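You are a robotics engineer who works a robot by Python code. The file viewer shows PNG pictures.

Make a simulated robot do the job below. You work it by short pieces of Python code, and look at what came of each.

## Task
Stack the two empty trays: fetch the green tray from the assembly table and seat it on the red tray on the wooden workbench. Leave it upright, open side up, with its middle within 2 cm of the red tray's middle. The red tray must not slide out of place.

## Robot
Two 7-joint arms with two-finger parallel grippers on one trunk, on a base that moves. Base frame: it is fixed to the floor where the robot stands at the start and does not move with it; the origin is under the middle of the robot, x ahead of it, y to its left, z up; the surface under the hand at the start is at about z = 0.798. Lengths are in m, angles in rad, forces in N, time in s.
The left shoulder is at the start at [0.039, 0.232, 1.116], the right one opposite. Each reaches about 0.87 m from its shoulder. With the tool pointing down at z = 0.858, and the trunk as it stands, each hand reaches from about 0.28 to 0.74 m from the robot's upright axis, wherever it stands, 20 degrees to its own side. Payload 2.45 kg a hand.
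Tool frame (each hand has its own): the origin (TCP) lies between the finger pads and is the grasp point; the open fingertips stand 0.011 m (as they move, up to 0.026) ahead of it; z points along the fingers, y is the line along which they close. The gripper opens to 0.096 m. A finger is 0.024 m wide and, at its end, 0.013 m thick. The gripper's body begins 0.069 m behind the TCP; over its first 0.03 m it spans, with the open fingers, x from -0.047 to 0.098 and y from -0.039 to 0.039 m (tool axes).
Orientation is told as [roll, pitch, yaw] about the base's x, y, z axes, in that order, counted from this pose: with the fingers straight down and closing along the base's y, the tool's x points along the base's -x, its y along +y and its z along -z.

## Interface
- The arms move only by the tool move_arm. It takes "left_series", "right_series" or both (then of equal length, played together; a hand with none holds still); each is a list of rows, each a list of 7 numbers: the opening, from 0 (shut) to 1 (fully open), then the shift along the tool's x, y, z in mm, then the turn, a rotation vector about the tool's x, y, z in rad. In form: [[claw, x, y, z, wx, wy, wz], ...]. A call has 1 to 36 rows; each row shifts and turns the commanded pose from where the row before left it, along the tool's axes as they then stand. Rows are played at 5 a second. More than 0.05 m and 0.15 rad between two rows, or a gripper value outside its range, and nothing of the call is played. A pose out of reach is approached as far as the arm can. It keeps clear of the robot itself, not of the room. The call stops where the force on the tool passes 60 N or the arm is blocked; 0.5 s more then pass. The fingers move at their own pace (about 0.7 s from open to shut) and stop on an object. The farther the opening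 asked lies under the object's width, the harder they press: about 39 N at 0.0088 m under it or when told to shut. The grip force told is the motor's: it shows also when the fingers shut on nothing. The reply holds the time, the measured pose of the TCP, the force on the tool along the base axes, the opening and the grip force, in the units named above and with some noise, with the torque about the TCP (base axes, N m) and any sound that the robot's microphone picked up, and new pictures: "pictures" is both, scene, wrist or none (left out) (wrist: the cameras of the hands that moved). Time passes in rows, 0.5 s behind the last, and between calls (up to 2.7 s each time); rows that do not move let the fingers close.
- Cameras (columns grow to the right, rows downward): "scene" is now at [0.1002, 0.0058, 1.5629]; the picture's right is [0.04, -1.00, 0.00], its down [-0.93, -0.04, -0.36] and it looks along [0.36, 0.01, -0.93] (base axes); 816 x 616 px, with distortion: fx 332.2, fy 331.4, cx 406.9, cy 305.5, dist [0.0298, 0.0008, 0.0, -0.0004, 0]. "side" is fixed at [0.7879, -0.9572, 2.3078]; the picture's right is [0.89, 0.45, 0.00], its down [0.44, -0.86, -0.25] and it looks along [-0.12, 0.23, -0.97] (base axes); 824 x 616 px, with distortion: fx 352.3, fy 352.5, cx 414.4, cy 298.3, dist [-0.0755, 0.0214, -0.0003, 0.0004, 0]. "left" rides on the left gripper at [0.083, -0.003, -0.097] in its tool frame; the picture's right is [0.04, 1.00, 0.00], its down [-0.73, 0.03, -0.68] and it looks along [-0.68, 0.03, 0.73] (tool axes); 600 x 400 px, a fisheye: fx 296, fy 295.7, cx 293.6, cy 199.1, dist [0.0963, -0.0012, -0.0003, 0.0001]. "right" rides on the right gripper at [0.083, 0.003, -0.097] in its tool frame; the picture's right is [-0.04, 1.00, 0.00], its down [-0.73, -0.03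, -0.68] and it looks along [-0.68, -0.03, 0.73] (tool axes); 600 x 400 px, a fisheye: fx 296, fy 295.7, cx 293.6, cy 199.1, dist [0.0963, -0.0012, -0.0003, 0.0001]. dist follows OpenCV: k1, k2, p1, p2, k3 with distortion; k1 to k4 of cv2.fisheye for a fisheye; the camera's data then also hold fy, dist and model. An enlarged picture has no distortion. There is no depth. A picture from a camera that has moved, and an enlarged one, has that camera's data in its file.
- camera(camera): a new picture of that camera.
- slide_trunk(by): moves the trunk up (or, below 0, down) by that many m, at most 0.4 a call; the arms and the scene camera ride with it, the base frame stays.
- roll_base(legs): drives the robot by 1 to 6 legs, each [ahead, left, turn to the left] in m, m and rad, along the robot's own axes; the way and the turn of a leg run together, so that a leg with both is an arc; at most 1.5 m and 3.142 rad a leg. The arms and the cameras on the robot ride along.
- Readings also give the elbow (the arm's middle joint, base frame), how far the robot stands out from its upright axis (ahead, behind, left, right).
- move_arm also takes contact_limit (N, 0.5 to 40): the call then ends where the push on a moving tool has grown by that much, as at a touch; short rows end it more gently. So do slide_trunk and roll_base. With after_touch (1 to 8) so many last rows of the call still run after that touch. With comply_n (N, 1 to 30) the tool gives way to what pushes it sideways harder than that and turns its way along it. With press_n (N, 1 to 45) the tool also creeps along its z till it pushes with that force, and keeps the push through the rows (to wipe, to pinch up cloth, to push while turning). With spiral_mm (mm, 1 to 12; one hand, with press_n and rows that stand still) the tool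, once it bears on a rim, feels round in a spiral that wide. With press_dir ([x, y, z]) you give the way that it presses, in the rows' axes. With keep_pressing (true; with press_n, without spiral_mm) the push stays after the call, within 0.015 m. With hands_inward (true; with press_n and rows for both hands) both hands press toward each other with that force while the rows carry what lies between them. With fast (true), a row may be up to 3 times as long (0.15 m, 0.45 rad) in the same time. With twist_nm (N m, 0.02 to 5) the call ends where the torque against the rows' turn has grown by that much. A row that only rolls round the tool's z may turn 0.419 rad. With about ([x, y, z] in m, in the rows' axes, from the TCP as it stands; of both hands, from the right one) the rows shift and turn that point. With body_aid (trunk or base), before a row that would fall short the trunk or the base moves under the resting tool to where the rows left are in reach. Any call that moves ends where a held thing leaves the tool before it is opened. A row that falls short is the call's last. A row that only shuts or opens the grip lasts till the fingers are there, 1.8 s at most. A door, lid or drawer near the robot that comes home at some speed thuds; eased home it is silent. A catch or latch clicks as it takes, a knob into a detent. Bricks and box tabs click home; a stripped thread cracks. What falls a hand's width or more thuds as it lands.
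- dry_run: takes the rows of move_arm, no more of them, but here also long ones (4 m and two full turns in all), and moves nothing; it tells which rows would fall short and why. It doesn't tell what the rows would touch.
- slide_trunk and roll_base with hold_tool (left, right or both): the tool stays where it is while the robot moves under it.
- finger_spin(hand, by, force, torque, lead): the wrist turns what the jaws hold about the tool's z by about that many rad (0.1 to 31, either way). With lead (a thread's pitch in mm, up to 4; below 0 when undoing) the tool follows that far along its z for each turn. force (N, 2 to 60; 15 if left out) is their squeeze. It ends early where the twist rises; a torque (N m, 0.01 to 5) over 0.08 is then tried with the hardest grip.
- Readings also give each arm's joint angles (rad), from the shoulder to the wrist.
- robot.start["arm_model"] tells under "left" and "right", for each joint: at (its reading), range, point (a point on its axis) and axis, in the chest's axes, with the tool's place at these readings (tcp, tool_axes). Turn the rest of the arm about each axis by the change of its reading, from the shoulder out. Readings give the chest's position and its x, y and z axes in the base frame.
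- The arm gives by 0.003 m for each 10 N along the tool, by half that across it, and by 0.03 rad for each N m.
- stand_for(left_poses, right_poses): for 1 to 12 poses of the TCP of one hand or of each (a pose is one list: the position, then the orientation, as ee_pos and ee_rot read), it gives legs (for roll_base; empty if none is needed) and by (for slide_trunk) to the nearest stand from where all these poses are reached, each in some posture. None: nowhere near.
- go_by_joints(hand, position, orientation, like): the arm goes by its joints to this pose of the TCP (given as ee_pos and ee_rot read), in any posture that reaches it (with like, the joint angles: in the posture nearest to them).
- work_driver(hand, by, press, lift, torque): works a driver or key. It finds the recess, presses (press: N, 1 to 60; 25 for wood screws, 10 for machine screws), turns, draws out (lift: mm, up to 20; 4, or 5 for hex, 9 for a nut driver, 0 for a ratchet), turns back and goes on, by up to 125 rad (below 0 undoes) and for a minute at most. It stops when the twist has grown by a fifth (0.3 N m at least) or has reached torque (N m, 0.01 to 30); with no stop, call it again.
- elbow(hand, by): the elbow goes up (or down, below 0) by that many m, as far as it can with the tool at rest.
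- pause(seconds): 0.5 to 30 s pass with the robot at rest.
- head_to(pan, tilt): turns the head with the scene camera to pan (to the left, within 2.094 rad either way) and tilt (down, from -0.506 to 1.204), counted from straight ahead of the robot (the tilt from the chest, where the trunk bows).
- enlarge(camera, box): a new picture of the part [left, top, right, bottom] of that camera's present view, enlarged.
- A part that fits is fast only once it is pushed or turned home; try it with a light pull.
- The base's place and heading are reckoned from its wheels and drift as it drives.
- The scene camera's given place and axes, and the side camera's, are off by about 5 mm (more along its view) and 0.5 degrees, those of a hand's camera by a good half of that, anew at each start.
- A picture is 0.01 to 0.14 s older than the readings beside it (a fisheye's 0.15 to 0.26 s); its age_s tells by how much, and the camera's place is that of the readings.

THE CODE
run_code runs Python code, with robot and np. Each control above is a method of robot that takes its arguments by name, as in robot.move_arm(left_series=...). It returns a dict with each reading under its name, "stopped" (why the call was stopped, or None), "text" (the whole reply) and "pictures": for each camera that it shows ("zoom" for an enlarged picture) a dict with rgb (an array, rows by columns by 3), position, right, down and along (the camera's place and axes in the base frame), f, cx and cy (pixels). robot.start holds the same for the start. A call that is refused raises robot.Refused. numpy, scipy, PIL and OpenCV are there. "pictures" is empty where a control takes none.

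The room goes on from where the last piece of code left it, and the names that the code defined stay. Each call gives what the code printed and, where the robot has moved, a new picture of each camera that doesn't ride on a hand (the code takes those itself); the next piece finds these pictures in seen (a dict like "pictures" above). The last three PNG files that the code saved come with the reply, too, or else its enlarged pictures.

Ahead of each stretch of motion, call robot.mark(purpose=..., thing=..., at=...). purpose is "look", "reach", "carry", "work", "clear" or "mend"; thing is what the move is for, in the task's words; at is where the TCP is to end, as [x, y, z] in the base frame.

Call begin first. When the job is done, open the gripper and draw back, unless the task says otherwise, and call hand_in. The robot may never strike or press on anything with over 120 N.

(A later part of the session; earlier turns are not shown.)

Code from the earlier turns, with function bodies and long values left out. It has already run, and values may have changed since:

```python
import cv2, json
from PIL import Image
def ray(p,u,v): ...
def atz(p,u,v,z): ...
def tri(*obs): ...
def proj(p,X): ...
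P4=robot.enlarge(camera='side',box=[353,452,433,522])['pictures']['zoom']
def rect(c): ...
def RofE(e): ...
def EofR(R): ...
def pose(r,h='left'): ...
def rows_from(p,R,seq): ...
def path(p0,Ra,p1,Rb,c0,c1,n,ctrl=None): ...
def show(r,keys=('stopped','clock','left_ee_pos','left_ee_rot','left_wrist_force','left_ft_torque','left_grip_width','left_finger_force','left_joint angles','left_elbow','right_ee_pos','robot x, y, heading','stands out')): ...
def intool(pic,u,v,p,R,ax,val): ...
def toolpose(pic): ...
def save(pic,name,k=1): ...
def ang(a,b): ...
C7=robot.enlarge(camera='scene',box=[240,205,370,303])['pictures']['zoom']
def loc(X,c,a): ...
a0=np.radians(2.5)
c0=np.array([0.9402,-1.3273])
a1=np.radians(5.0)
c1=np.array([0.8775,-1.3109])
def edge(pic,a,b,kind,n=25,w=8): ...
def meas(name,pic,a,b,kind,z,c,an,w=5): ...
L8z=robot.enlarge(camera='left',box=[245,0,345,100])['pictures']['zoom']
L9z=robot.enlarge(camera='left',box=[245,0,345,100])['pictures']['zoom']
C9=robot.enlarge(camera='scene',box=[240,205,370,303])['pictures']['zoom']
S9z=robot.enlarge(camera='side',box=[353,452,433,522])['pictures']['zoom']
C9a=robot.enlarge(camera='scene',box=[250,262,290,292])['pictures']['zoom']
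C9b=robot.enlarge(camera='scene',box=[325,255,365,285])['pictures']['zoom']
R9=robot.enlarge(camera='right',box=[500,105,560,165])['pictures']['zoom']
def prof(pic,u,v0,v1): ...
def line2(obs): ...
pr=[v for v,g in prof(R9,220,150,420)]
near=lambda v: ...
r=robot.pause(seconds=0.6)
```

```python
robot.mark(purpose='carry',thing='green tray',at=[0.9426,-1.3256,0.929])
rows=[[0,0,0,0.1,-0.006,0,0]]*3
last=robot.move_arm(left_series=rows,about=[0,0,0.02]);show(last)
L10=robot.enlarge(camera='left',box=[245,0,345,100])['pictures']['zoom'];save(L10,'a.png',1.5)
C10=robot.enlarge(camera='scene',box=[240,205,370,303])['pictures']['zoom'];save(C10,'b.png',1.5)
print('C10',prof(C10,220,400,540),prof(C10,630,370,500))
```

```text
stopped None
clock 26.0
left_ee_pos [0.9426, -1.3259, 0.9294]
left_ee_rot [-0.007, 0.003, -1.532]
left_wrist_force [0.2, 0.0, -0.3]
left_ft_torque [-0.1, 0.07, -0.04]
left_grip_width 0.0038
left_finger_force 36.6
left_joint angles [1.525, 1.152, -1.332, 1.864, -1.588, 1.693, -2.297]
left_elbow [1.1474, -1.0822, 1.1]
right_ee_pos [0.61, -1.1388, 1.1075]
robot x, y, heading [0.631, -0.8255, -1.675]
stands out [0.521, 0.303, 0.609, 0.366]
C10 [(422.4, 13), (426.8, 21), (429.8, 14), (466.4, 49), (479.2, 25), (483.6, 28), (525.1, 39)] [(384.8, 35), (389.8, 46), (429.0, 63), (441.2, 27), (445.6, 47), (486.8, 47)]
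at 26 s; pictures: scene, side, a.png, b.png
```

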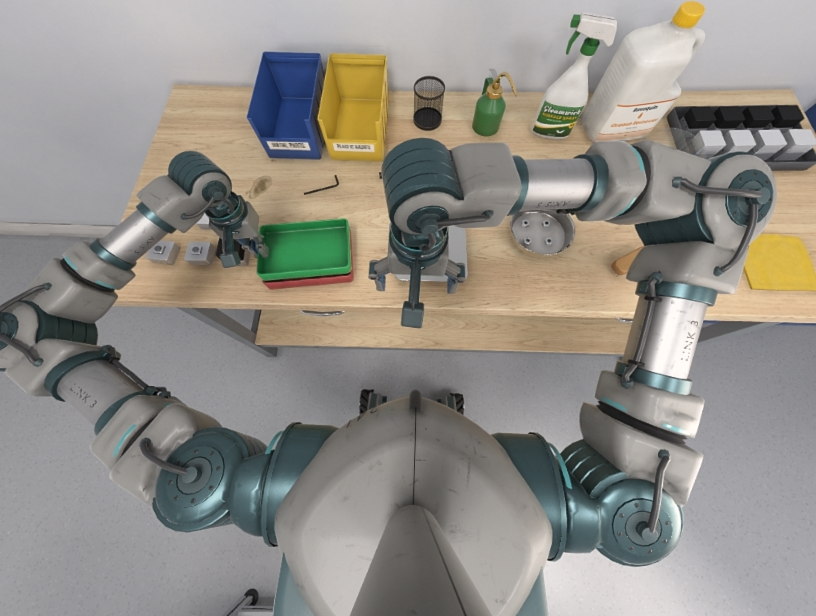

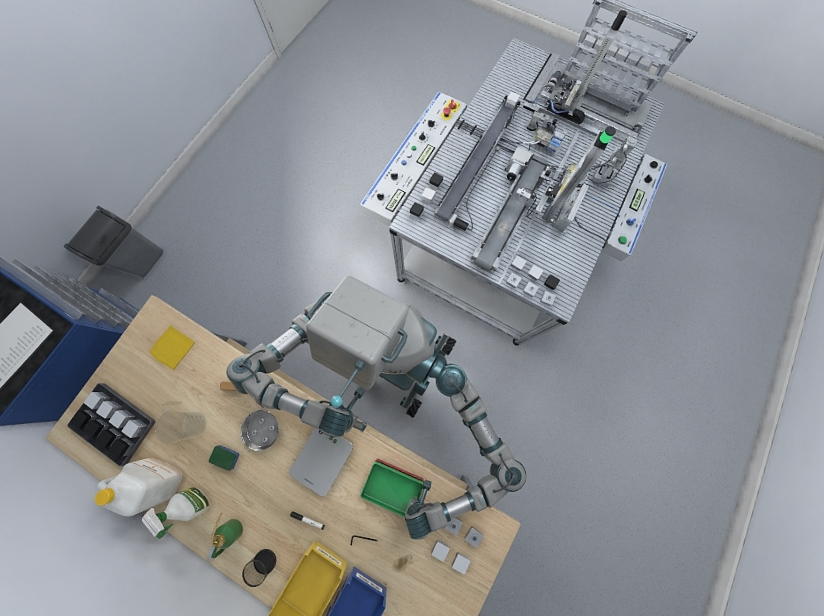

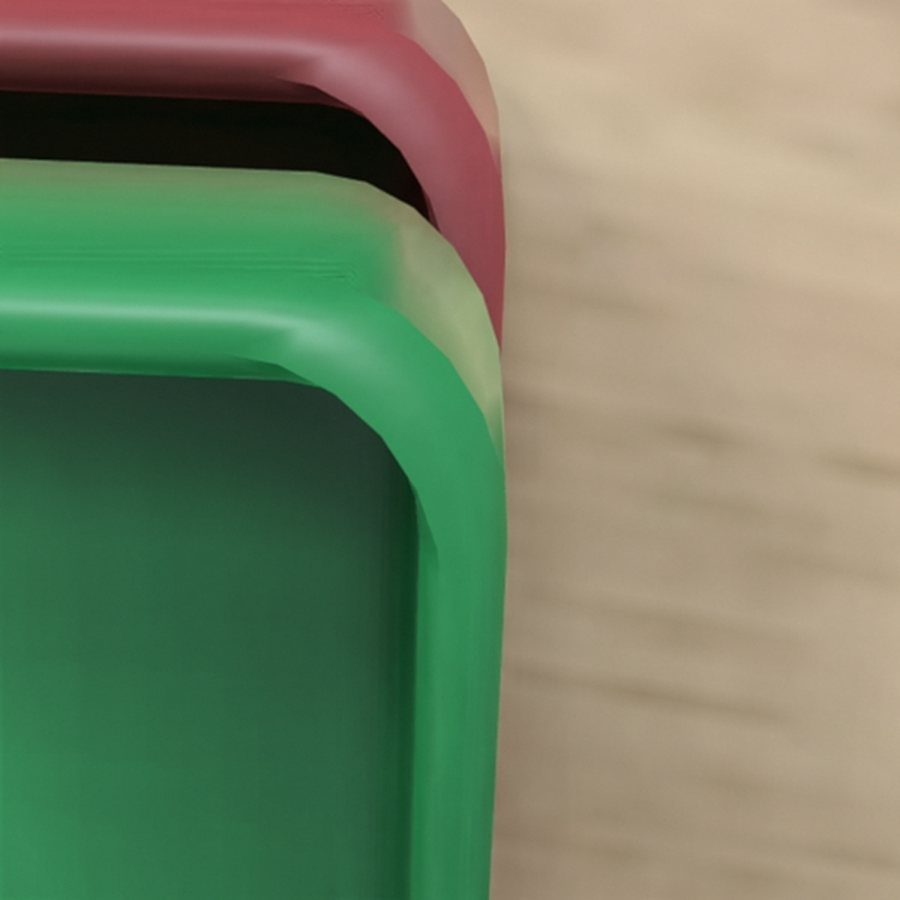

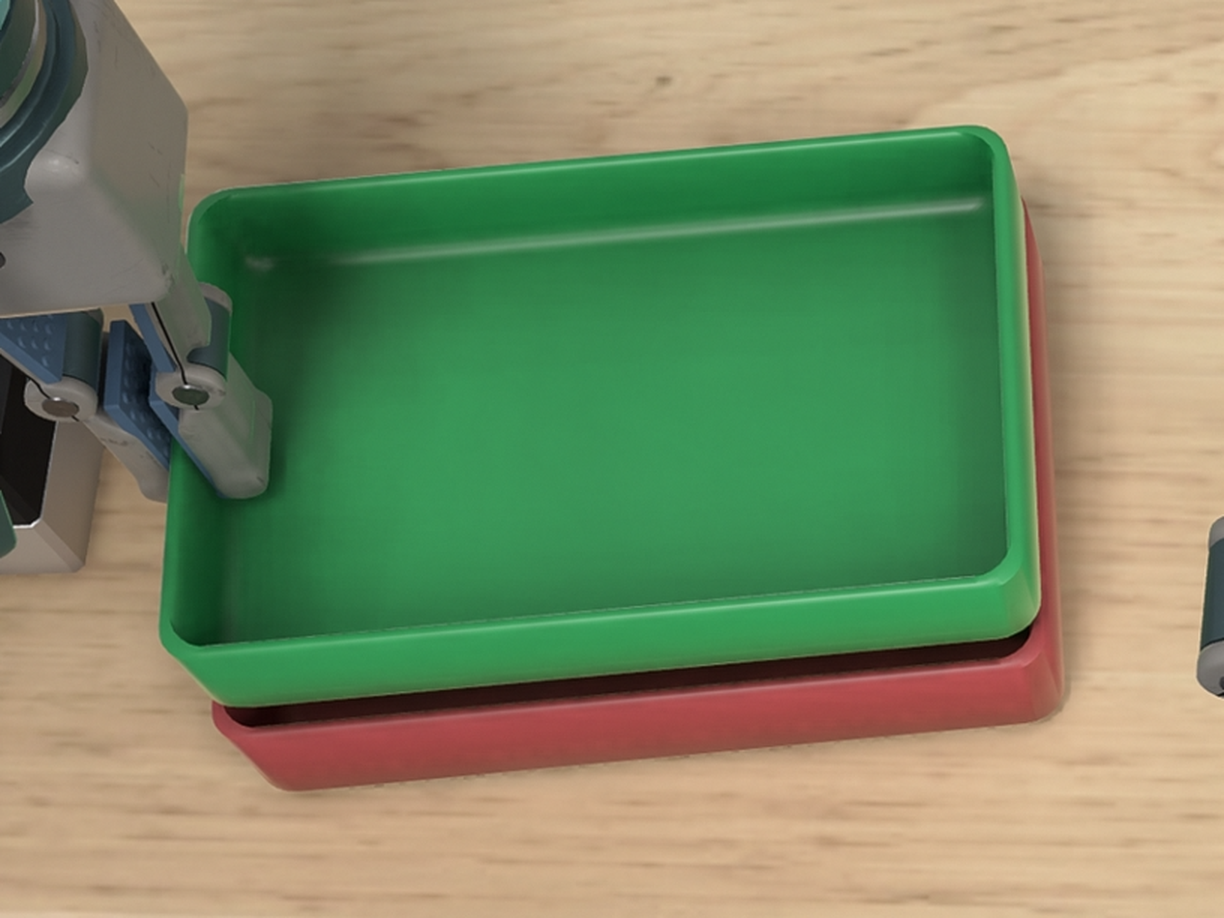

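```python
p,R=pose(last)
E=np.array([0.94,-1.27,1.06])
robot.mark(purpose='clear',thing='green tray',at=E.tolist())
seq=[(0.13,p,R),(0.3,p,R)]
for c,qq,QQ in path(p,R,E,R,0.3,0.3,8,ctrl=p+[0,0,0.11]):
    seq.append((float(np.clip(0.3+(qq[2]-p[2]-0.04)/0.08*0.7,0.3,1)),qq,R))
rows=rows_from(p,R,seq)
for r_ in rows: r_[4:]=[0,0,0]
last=robot.move_arm(left_series=rows);print(last['text'])
L11=robot.enlarge(camera='left',box=[60,20,350,310])['pictures']['zoom'];save(L11,'a.png',1.5)
C11=robot.enlarge(camera='scene',box=[240,205,370,303])['pictures']['zoom'];save(C11,'b.png',1.5)
S11=robot.enlarge(camera='side',box=[353,452,433,522])['pictures']['zoom'];save(S11,'c.png',1.5)
```

```text
clock: 28.8
left_ee_pos: [0.938, -1.2704, 1.0592]
left_ee_rot: [0.004, -0.001, -1.532]
left_wrist_force: [-0.2, -0.3, -0.2]
left_ft_torque: [-0.02, 0.01, -0.02]
left_grip_width: 0.0962
left_finger_force: 0.0
left_joint angles: [1.806, 1.19, -1.274, 1.976, -1.344, 1.943, -2.164]
left_elbow: [1.1548, -1.0699, 1.1476]
right_ee_pos: [0.6101, -1.1385, 1.1078]
right_ee_rot: [-0.002, 0.001, -1.673]
right_wrist_force: [-0.3, -0.9, 0.2]
right_ft_torque: [-0.05, -0.03, 0.02]
right_grip_width: 0.0957
right_finger_force: 0.1
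right_joint angles: [2.061, 0.302, -1.332, 1.988, -1.072, 1.723, -1.368]
right_elbow: [0.2966, -1.1382, 1.2551]
left joints allow a turn about the tool's z of: [0.698, -5.236]
trunk travel left (down, up): [-0.285, 0.282]
robot x, y, heading: [0.631, -0.8255, -1.675]
stands out: [0.466, 0.303, 0.616, 0.366]
chest position: [0.6359, -0.8475, 1.1171]
chest axes: [[-0.1018, -0.9904, -0.093], [0.9948, -0.1021, -0.0022], [-0.0073, -0.0927, 0.9957]]
head pan, tilt: [0.04, 1.201]
at 29 s; pictures: scene, side, a.png, b.png, c.png
```

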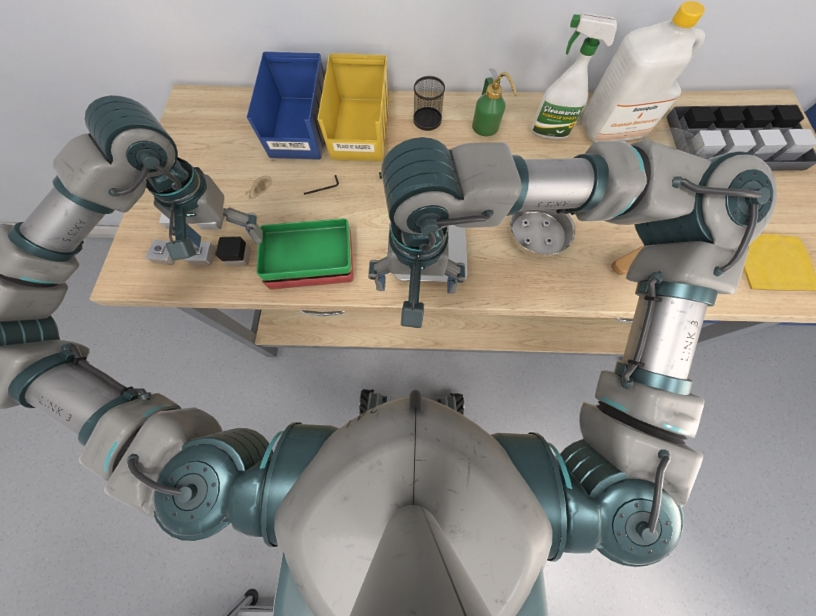

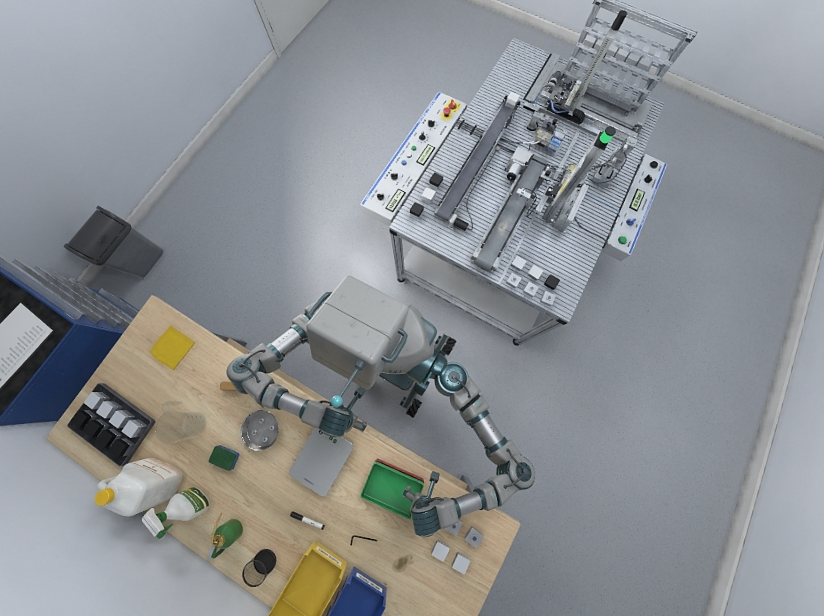

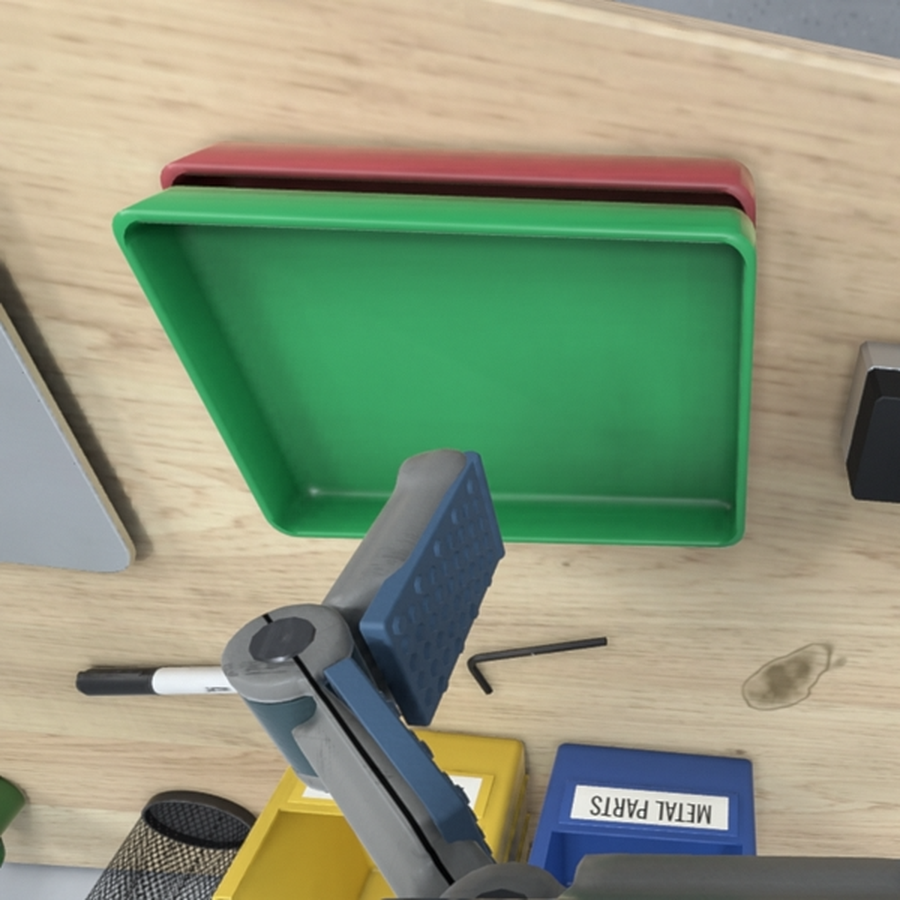

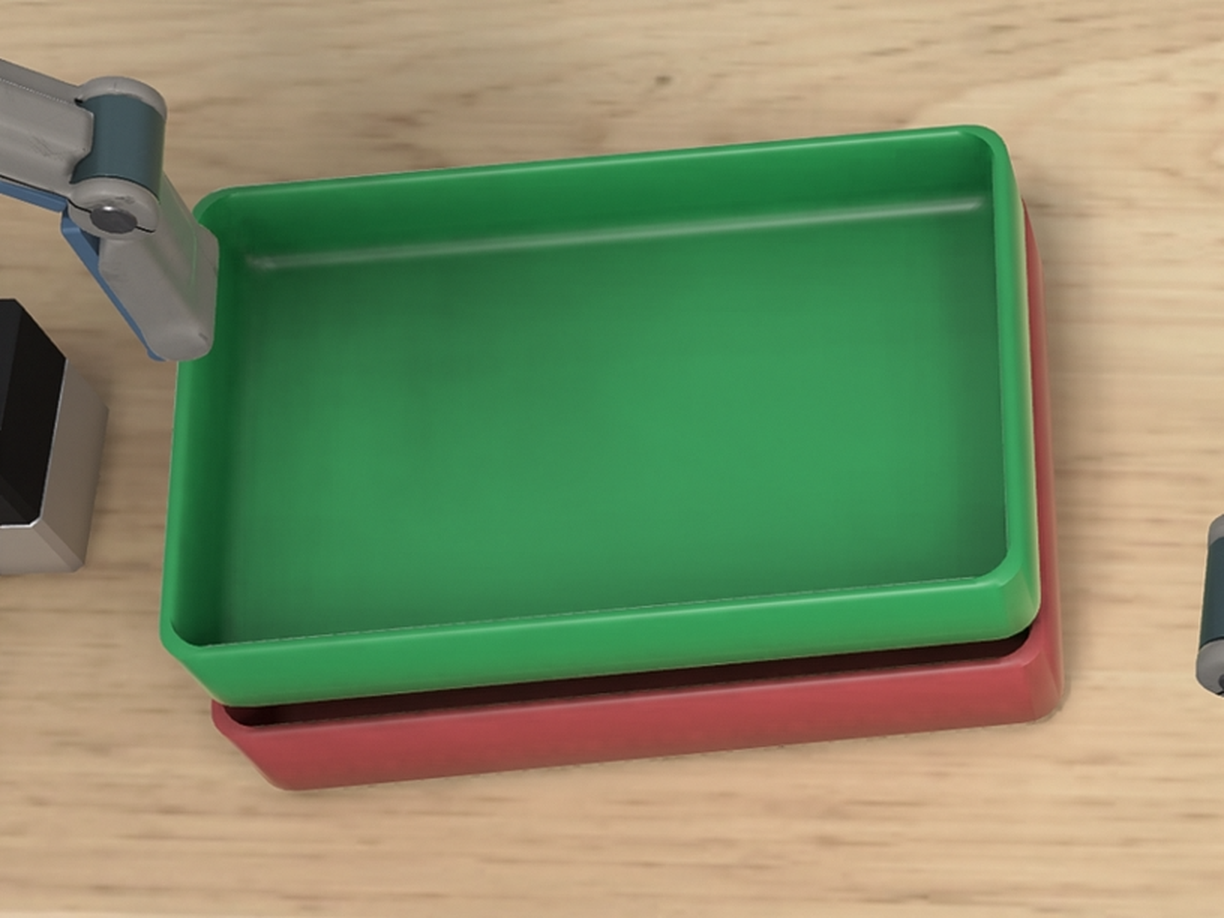

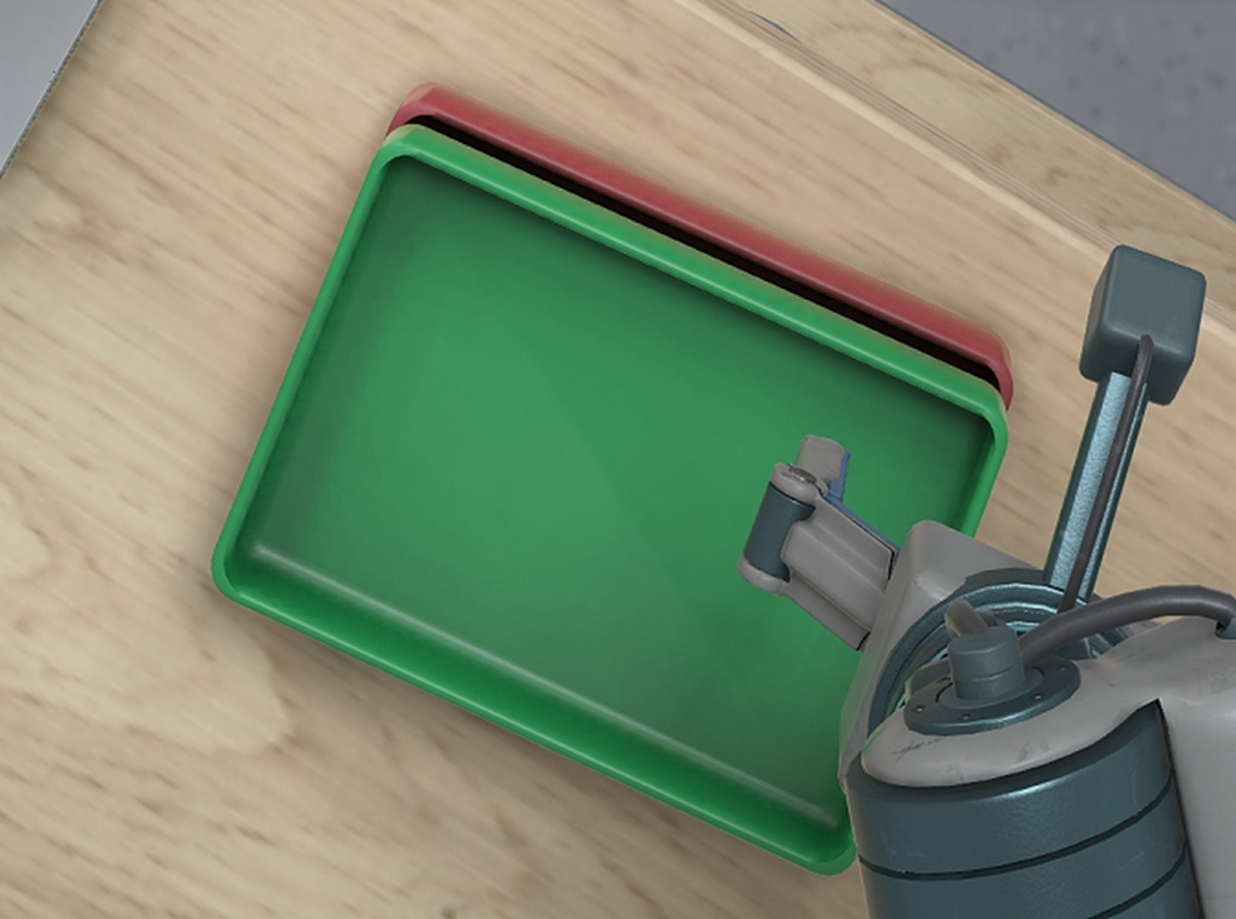

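```python
meas('green -x',S11,(368/1.5,176/1.5),(217/1.5,552/1.5),'g',0.9195,c1,a1)
meas('green +x',S11,(1003/1.5,458/1.5),(979/1.5,527/1.5),'g',0.9195,c1,a1)
meas('green far',S11,(238/1.5,605/1.5),(805/1.5,868/1.5),'g',0.9195,c1,a1)
print('red at start',prof(P4,330,50,100),prof(P4,630,190,236));print('red now',prof(S11,330,50,100),prof(S11,630,190,236))
A=robot.start['pictures']['side']['rgb'].astype(float);B=robot.camera(camera='side')['pictures']['side']['rgb'].astype(float)
D=np.clip(cv2.GaussianBlur(np.abs(A-B*np.median(A)/np.median(B)).max(2),(3,3),0)*4,0,255).astype(np.uint8);Image.fromarray(D).save('d.png')
```

```text
green -x x =-101.4 slope deg 0.53 rms 0.03
green +x x =100.0 slope deg 0.45 rms 0.03
green far y =-66.0 slope deg -0.60 rms 0.03
red at start [(72.3, 10), (88.9, 19), (92.2, 31), (96.8, 32)] [(206.5, 10), (209.0, 9), (223.8, 20), (227.1, 29), (231.7, 33)]
red now [(71.9, 12), (89.0, 15), (92.2, 40), (96.2, 28)] [(206.2, 14), (224.0, 16), (227.2, 34), (230.9, 24)]
at 29 s; pictures: d.png
```

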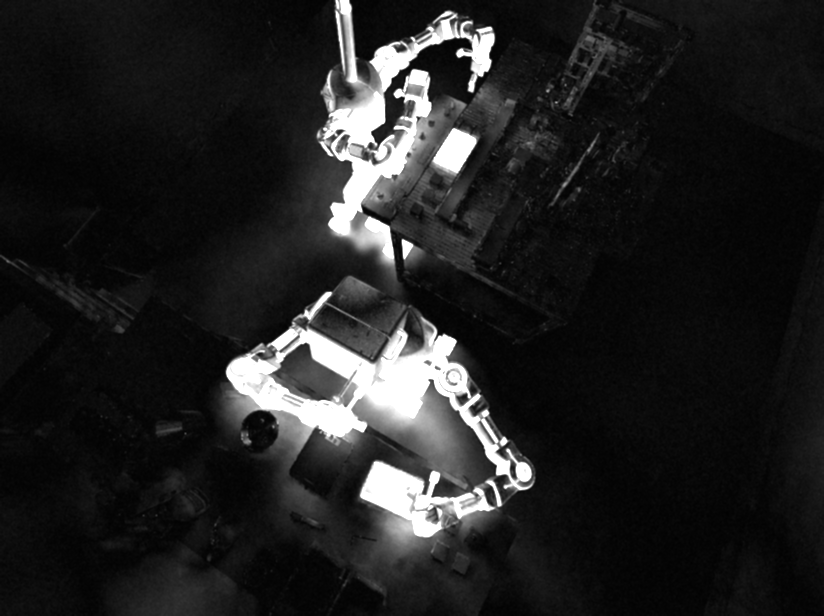

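Request:
hand_in()

```text
Handed in.
```

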